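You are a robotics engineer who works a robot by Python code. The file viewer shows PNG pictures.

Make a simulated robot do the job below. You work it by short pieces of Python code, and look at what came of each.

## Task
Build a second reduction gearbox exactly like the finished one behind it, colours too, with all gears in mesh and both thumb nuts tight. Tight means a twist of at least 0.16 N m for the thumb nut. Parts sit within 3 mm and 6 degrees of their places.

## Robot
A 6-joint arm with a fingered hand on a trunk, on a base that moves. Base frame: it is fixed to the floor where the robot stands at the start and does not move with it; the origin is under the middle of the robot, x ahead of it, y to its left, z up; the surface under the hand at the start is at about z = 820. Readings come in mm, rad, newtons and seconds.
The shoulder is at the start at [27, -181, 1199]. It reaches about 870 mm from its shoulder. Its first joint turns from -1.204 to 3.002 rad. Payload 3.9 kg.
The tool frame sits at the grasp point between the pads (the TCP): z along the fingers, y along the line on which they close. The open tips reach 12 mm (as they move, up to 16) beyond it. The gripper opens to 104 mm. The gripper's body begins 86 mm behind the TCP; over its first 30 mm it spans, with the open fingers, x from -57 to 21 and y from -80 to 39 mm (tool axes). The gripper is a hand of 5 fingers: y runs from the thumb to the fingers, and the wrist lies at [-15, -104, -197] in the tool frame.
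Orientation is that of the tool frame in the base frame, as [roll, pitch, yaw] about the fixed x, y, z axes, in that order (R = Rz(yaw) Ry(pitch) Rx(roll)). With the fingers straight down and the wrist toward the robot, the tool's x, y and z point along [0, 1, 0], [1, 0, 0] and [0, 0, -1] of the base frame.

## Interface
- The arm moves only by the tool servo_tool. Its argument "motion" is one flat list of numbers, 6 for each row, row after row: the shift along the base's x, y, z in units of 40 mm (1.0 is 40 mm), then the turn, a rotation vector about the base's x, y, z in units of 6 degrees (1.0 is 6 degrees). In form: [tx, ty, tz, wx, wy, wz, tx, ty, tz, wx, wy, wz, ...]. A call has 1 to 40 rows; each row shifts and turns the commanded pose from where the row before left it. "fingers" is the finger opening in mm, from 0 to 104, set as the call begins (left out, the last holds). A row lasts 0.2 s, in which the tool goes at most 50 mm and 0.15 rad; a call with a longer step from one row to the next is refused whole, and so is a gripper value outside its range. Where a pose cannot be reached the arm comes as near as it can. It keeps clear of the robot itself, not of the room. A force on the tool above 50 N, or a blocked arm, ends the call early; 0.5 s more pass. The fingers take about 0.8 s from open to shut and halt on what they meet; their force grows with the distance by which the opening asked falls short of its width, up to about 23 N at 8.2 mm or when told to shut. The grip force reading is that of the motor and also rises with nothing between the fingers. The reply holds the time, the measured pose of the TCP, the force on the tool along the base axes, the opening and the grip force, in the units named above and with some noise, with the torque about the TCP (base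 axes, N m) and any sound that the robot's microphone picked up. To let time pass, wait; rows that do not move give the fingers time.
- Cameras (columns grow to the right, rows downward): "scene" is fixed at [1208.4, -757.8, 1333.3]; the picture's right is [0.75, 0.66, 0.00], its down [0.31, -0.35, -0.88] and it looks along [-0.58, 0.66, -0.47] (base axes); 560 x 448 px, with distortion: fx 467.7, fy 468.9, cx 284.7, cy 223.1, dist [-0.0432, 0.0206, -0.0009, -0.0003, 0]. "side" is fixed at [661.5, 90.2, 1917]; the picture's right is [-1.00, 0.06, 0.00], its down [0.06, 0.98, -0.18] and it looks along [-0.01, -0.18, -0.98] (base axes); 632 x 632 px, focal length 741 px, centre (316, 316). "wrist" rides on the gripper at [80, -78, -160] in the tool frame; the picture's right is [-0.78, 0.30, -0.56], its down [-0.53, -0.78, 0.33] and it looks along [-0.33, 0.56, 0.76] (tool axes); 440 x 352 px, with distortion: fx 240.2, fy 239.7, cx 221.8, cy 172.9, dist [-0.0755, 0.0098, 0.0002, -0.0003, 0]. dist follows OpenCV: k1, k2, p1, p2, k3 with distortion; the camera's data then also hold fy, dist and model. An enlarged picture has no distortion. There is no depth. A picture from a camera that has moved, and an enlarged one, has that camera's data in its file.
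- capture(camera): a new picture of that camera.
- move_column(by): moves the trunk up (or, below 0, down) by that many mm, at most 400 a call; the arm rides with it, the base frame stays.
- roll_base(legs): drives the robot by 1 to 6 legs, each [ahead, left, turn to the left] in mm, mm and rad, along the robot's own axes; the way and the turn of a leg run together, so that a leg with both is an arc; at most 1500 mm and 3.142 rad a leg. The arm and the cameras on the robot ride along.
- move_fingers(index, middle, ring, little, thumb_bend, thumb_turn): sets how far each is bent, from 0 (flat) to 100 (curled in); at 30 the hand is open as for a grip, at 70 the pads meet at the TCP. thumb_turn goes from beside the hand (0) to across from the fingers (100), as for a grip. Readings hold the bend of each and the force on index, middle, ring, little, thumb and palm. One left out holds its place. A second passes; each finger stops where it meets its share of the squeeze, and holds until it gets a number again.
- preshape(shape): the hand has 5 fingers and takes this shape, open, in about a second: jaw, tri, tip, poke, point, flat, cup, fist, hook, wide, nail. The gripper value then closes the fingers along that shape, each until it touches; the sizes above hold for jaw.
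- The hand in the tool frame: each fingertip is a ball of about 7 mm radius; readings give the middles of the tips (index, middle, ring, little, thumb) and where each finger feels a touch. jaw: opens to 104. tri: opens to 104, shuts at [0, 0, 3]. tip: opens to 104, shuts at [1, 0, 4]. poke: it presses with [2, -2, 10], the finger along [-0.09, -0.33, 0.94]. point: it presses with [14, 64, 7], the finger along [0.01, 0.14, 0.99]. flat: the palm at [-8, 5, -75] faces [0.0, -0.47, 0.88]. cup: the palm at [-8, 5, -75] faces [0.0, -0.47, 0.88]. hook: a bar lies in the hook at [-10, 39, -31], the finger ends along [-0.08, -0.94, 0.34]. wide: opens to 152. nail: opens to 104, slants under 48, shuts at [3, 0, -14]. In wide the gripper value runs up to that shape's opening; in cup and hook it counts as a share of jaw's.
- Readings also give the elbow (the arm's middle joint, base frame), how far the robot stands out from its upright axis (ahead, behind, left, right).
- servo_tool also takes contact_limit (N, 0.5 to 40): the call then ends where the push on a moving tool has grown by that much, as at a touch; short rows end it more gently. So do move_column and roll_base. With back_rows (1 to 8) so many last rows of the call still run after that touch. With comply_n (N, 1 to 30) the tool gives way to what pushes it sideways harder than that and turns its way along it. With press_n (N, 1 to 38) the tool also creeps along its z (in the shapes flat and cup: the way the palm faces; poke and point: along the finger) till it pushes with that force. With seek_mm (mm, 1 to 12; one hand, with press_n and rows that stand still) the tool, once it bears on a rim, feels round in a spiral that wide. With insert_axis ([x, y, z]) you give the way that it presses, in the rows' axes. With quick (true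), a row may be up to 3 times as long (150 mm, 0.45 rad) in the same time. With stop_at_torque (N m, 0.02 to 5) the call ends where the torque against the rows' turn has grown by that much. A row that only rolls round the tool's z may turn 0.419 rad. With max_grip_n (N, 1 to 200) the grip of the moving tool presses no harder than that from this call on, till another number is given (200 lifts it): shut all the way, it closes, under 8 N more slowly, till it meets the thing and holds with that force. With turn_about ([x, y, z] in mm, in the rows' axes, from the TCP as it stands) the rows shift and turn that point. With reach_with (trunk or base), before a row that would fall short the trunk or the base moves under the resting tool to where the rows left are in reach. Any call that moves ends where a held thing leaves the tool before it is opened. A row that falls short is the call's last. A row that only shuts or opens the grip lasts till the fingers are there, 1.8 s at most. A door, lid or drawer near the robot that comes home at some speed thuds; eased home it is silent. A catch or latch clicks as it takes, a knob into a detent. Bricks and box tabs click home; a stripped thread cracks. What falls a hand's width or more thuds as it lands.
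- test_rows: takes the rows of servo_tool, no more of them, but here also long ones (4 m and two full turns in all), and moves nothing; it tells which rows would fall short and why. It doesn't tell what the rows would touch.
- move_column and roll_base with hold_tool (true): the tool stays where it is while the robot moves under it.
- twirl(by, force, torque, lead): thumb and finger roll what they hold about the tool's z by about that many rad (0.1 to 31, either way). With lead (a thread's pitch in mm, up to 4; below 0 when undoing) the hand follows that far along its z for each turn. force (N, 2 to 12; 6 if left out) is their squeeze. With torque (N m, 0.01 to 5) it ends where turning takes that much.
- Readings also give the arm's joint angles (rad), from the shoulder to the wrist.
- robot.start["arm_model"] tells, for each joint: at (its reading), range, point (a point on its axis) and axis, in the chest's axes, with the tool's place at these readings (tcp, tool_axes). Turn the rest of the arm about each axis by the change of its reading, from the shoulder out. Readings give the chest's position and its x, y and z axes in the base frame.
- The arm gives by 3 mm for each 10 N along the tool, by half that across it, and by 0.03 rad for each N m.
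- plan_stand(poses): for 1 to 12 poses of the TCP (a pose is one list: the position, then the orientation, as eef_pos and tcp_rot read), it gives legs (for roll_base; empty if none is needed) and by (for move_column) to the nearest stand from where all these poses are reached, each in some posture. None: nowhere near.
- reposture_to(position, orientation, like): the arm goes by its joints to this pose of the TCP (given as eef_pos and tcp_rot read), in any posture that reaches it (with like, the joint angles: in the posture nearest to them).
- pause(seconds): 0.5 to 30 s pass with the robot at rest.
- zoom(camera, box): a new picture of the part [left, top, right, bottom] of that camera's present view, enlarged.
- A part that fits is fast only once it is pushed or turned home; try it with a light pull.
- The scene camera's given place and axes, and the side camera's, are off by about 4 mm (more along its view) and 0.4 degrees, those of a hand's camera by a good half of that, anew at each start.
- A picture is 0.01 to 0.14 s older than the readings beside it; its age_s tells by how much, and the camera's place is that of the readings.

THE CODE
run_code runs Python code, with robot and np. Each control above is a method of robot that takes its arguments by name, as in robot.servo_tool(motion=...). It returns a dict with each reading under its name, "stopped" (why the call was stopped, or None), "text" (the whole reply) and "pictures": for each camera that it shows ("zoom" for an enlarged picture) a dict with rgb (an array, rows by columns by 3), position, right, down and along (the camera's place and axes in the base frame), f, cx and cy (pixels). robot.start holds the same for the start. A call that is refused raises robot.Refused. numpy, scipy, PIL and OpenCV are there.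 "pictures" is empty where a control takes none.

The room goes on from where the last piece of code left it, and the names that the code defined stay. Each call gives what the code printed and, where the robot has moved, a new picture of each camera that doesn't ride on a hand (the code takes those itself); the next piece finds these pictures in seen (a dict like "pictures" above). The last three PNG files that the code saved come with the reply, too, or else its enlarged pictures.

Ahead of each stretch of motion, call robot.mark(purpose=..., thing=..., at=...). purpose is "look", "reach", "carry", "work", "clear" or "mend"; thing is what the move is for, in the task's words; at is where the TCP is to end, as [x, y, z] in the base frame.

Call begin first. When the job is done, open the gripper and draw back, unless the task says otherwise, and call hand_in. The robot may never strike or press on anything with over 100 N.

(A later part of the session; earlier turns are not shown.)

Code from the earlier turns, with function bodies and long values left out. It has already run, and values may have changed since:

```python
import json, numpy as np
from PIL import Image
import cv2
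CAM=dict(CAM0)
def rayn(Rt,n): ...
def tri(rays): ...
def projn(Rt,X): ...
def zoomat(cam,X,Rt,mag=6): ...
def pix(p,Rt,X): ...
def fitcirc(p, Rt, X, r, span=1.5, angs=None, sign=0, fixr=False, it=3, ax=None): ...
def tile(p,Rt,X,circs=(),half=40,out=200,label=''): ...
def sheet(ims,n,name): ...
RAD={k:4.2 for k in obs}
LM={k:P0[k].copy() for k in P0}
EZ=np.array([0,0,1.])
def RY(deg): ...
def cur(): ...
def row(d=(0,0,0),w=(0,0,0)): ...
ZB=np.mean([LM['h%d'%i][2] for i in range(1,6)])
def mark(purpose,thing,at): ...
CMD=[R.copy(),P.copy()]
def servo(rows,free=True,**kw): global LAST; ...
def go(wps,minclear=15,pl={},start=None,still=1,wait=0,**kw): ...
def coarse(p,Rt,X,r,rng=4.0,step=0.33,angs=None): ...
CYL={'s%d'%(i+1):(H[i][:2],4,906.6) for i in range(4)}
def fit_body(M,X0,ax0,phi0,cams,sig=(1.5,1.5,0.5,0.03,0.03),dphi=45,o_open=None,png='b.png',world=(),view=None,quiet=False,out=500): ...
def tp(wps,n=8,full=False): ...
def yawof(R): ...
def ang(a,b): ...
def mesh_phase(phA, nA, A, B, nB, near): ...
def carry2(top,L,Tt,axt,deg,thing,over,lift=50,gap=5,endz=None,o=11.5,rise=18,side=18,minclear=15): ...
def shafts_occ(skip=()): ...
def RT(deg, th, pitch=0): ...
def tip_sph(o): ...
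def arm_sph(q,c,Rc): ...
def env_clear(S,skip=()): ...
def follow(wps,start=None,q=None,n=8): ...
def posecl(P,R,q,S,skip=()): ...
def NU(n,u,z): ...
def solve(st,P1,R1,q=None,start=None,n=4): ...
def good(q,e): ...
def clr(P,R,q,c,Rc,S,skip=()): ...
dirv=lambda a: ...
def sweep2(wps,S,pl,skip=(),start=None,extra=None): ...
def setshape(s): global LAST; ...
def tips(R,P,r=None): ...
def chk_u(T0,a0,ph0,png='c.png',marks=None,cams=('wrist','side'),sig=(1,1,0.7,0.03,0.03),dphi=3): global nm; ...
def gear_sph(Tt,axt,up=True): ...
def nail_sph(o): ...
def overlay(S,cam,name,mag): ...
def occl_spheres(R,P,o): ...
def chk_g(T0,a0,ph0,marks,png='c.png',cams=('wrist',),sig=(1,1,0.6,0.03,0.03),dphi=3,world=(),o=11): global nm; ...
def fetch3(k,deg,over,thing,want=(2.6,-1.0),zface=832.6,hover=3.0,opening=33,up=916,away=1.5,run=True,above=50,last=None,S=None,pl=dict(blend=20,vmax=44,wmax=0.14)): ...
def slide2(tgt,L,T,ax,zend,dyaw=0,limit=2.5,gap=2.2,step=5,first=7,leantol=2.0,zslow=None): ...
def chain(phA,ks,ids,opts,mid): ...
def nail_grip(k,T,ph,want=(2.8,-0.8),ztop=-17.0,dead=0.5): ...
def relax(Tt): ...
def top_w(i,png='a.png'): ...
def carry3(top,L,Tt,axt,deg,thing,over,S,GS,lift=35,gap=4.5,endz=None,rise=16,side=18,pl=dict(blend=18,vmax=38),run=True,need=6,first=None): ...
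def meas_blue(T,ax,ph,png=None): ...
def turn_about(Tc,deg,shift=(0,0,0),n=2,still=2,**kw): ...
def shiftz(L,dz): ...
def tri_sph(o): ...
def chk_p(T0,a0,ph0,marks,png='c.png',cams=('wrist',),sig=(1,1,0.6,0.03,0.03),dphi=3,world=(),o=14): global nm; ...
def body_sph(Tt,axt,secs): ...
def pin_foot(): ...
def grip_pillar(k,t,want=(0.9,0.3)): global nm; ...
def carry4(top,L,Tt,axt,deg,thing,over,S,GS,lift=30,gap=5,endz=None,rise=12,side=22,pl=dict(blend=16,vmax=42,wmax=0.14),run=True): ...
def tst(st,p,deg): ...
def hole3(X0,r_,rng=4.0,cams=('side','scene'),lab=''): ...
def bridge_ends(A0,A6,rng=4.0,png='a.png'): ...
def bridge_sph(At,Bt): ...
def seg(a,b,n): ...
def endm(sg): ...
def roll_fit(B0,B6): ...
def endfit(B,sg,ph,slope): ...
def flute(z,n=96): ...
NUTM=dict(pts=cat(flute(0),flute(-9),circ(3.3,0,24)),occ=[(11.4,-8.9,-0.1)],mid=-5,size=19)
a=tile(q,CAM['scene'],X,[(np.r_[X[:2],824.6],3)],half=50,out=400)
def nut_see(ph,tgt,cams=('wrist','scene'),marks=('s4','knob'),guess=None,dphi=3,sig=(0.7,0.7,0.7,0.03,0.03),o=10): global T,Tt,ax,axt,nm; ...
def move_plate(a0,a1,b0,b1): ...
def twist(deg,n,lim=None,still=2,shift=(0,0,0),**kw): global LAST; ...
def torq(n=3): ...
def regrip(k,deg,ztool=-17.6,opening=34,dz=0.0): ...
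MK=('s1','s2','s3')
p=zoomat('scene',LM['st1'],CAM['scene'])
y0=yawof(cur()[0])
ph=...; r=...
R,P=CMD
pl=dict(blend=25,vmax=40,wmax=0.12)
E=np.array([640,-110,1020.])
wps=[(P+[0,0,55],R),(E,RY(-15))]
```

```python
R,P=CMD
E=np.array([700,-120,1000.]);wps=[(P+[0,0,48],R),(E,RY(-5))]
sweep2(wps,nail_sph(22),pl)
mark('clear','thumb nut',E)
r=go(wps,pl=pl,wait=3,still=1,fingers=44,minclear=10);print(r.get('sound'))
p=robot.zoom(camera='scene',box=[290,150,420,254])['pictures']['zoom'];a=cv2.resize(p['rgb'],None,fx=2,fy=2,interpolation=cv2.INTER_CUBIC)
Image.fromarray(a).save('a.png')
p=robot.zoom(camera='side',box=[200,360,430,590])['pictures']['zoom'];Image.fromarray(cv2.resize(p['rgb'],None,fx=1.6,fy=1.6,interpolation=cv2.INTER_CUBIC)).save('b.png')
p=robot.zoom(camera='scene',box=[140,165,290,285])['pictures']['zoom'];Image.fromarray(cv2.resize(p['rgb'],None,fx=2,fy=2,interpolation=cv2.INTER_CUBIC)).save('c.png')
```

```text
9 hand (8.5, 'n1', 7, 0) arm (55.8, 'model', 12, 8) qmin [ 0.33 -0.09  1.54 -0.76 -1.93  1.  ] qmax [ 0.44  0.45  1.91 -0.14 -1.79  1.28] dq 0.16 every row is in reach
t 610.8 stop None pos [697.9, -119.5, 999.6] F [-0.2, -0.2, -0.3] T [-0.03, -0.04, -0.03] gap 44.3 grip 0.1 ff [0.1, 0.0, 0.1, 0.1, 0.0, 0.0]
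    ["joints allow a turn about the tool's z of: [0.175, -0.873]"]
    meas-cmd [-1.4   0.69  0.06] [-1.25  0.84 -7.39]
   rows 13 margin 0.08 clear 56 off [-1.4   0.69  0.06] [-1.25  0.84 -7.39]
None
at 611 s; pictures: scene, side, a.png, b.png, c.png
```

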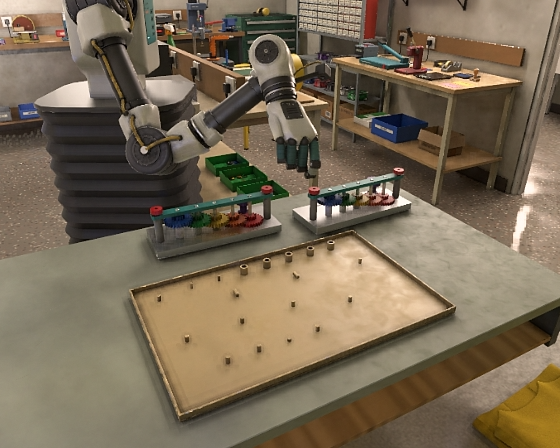

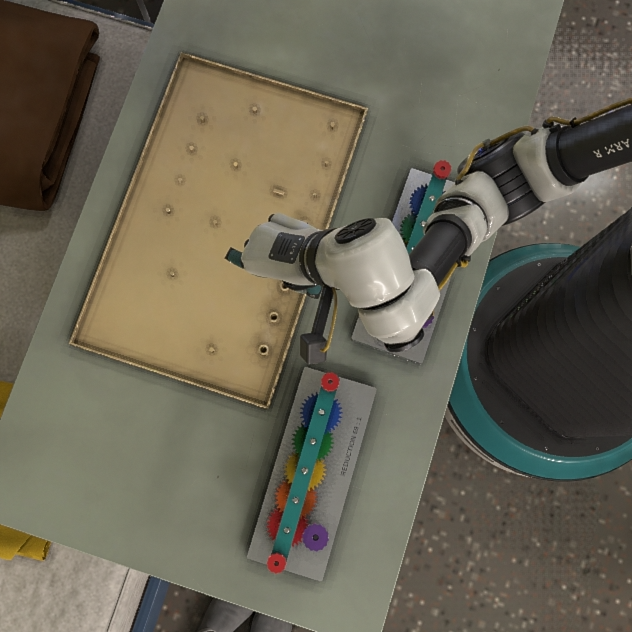

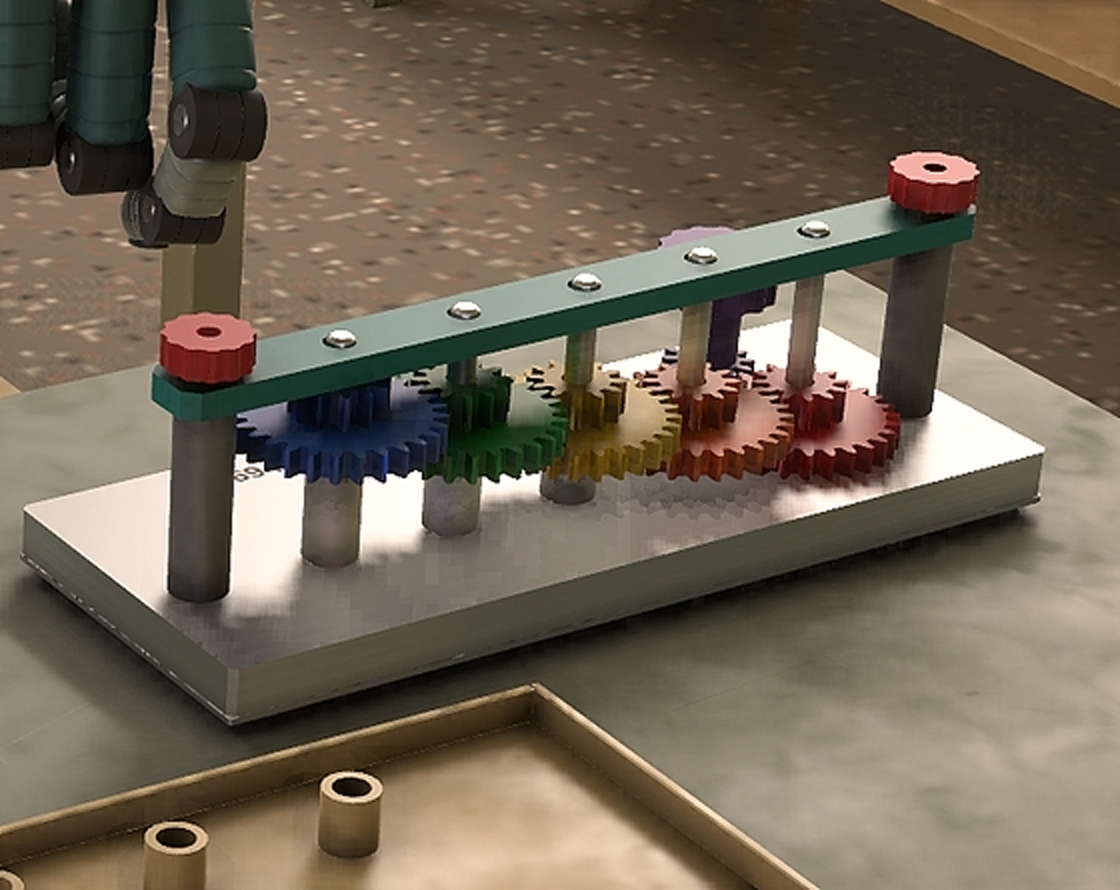

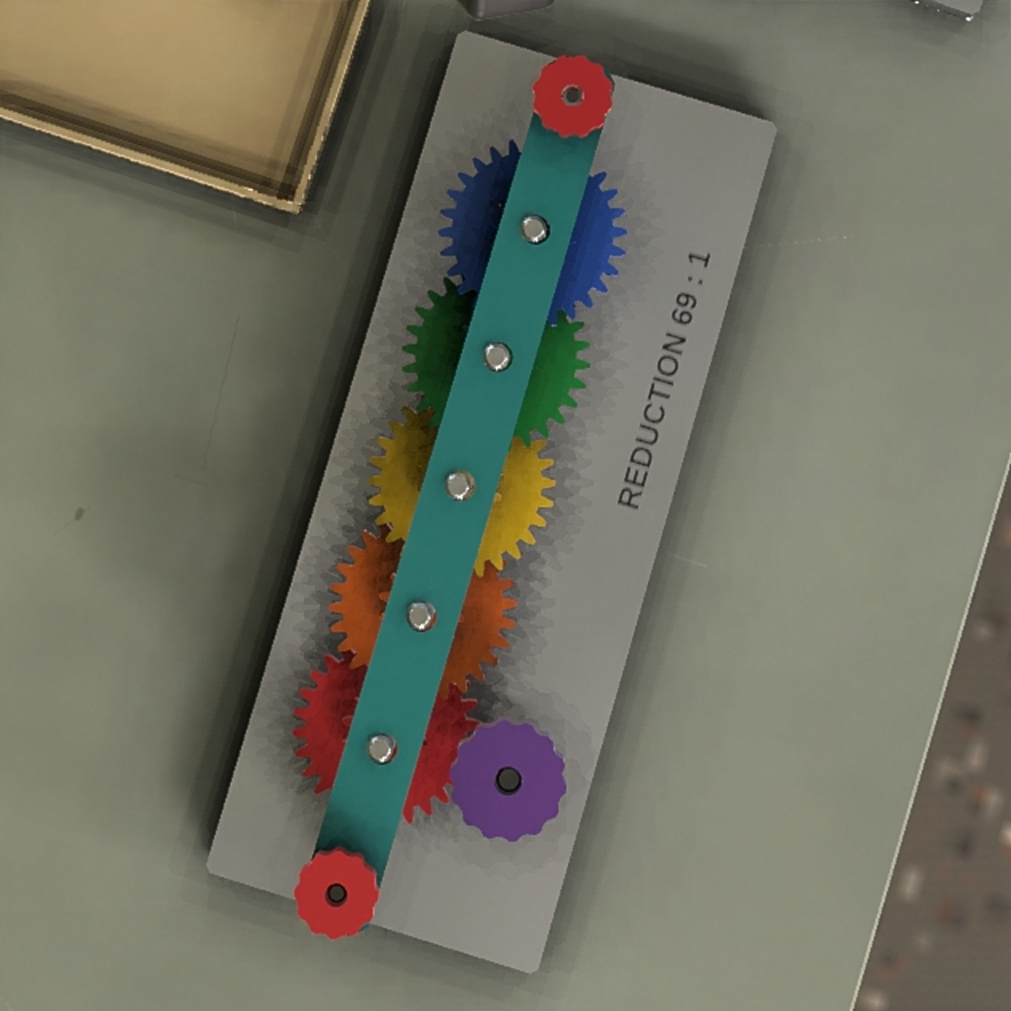

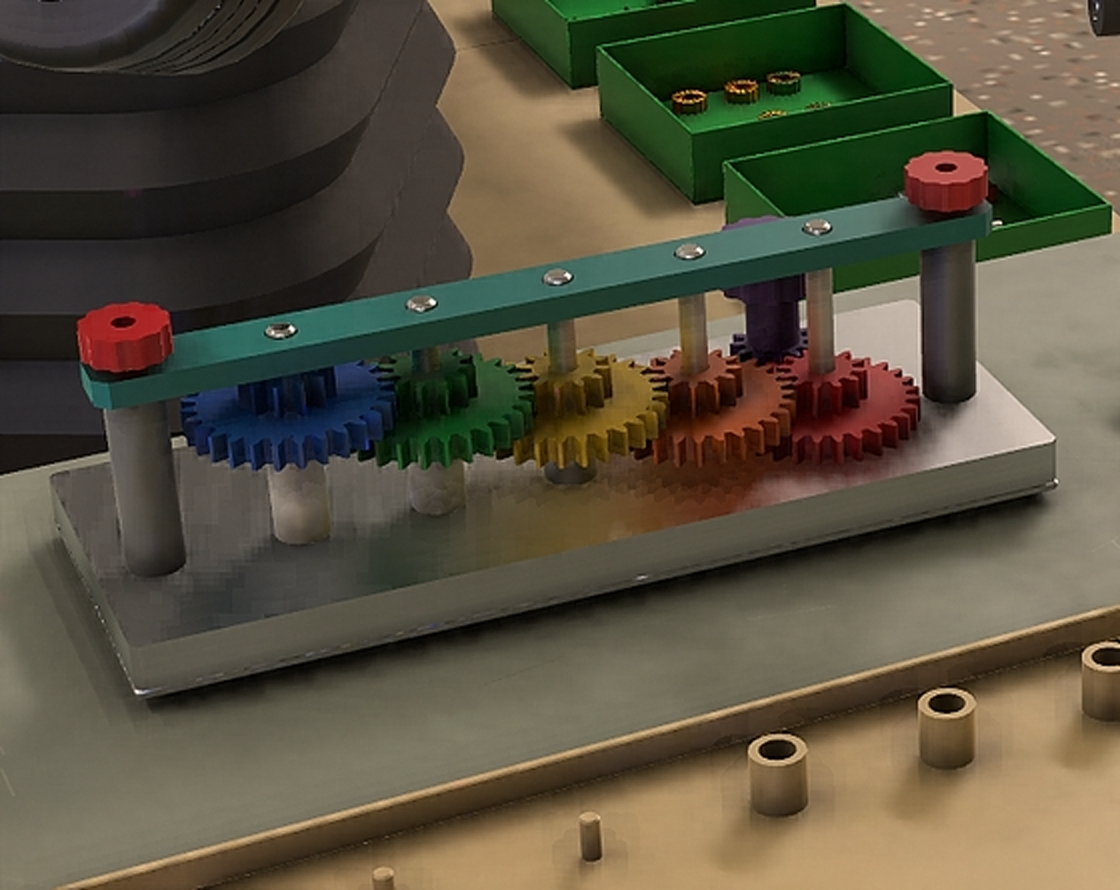

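```python
ims=[]
for k,p0 in (('st1',-168.8),('st2',-36.5)):
    print(k,end=' ');fit_body(NUTM,np.r_[LM[k][:2],916.2],EZ,p0,['side','scene'],sig=(.5,.5,.5,0.01,0.01),dphi=8,png=None,out=300);ims+=fit_body.ims
sheet(ims,4,'a.png')
for i in range(1,6):
    X0=LM['s%d'%i];ry=[]
    for cam in ('side','scene'):
        p=zoomat(cam,X0,CAM[cam]);Xc=coarse(p,CAM[cam],X0,2.8,1.5);X,r_,e=fitcirc(p,CAM[cam],Xc,2.8,span=0.45,fixr=True);ry.append(rayn(CAM[cam],projn(CAM[cam],X)[0]))
    print('shaft',i,tri(ry)[0]-np.r_[LM['h%d'%i][:2],0])
# overlay of the nominal gear levels on the scene picture
X=np.r_[LM['h3'][:2],872];p=zoomat('scene',X,CAM['scene'],mag=5);im=cv2.resize(np.ascontiguousarray(p['rgb']),None,fx=2.4,fy=2.4,interpolation=cv2.INTER_CUBIC)
a=np.radians(np.arange(-150,31,4))
for i in range(5):
    zt=ZB+44-9*i
    for (r_,z) in ((30,zt),(30,zt-8),(14,zt+10)):
        for u in pix(p,CAM['scene'],np.r_[LM['h%d'%(i+1)][:2],z]+r_*np.c_[np.cos(a),np.sin(a),0*a]): cv2.circle(im,(int((u[0]+.5)*2.4*16),int((u[1]+.5)*2.4*16)),18,(255,255,255),-1,cv2.LINE_AA,4)
Image.fromarray(im).save('b.png')
for k in ('mn1','mn2'):
    p=zoomat('scene',LM[k],CAM['scene']);X,r_,e=fitcirc(p,CAM['scene'],LM[k],3.3,span=0.45,fixr=True);print(k,'shift',X-LM[k])
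p=zoomat('side',LM['knob'],CAM['side']);print('knob',fitcirc(p,CAM['side'],LM['knob'],RAD['knob'],span=0.45,fixr=True)[0]-LM['pin'])
```

```text
st1     top [638.05   7.19 916.05] lean [0.23 0.4 ] phase -167.40 sd [0.02 0.02 0.02] [0.11 0.11 0.2 ] scores [(np.float64(16.4), -167.4), (np.float64(16.34), -167.3), (np.float64(16.34), -167.3), (np.float64(16.32), -168.4), (np.float64(16.31), -167.4)]
st2     top [723.61 237.45 916.12] lean [-0.01 -0.08] phase -36.44 sd [0.01 0.02 0.02] [0.1  0.11 0.18] scores [(np.float64(16.45), -36.0), (np.float64(16.43), -36.4), (np.float64(16.42), -36.2), (np.float64(16.42), -36.3), (np.float64(16.38), -36.9)]
shaft 1 [ -0.18   0.12 906.43]
shaft 2 [ -0.17  -0.15 906.57]
shaft 3 [ -0.11   0.18 906.71]
shaft 4 [ -0.33   0.18 906.4 ]
shaft 5 [ -0.14   0.25 906.48]
mn1 shift [ 0.14 -0.08  0.  ]
mn2 shift [ 0.07 -0.09  0.  ]
knob [-0.05  0.18  4.21]
at 611 s; pictures: a.png, b.png
```

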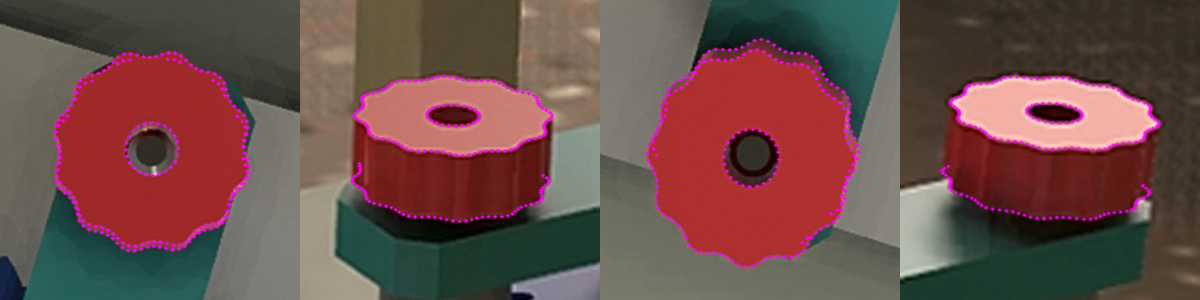

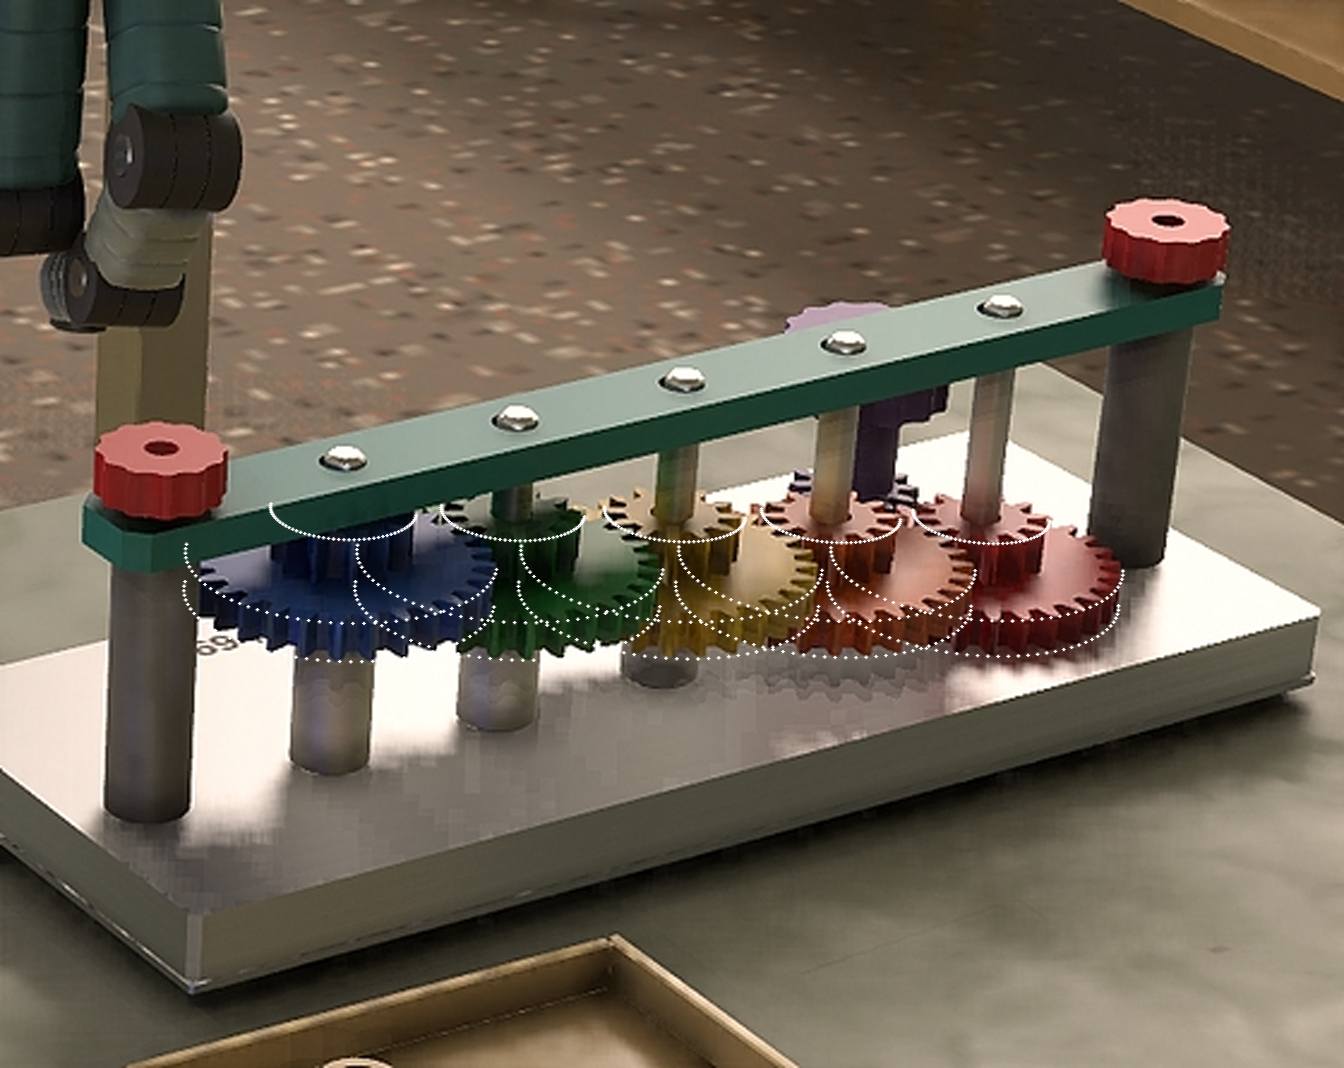

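Request:
hand_in()

```text
Handed in.
```

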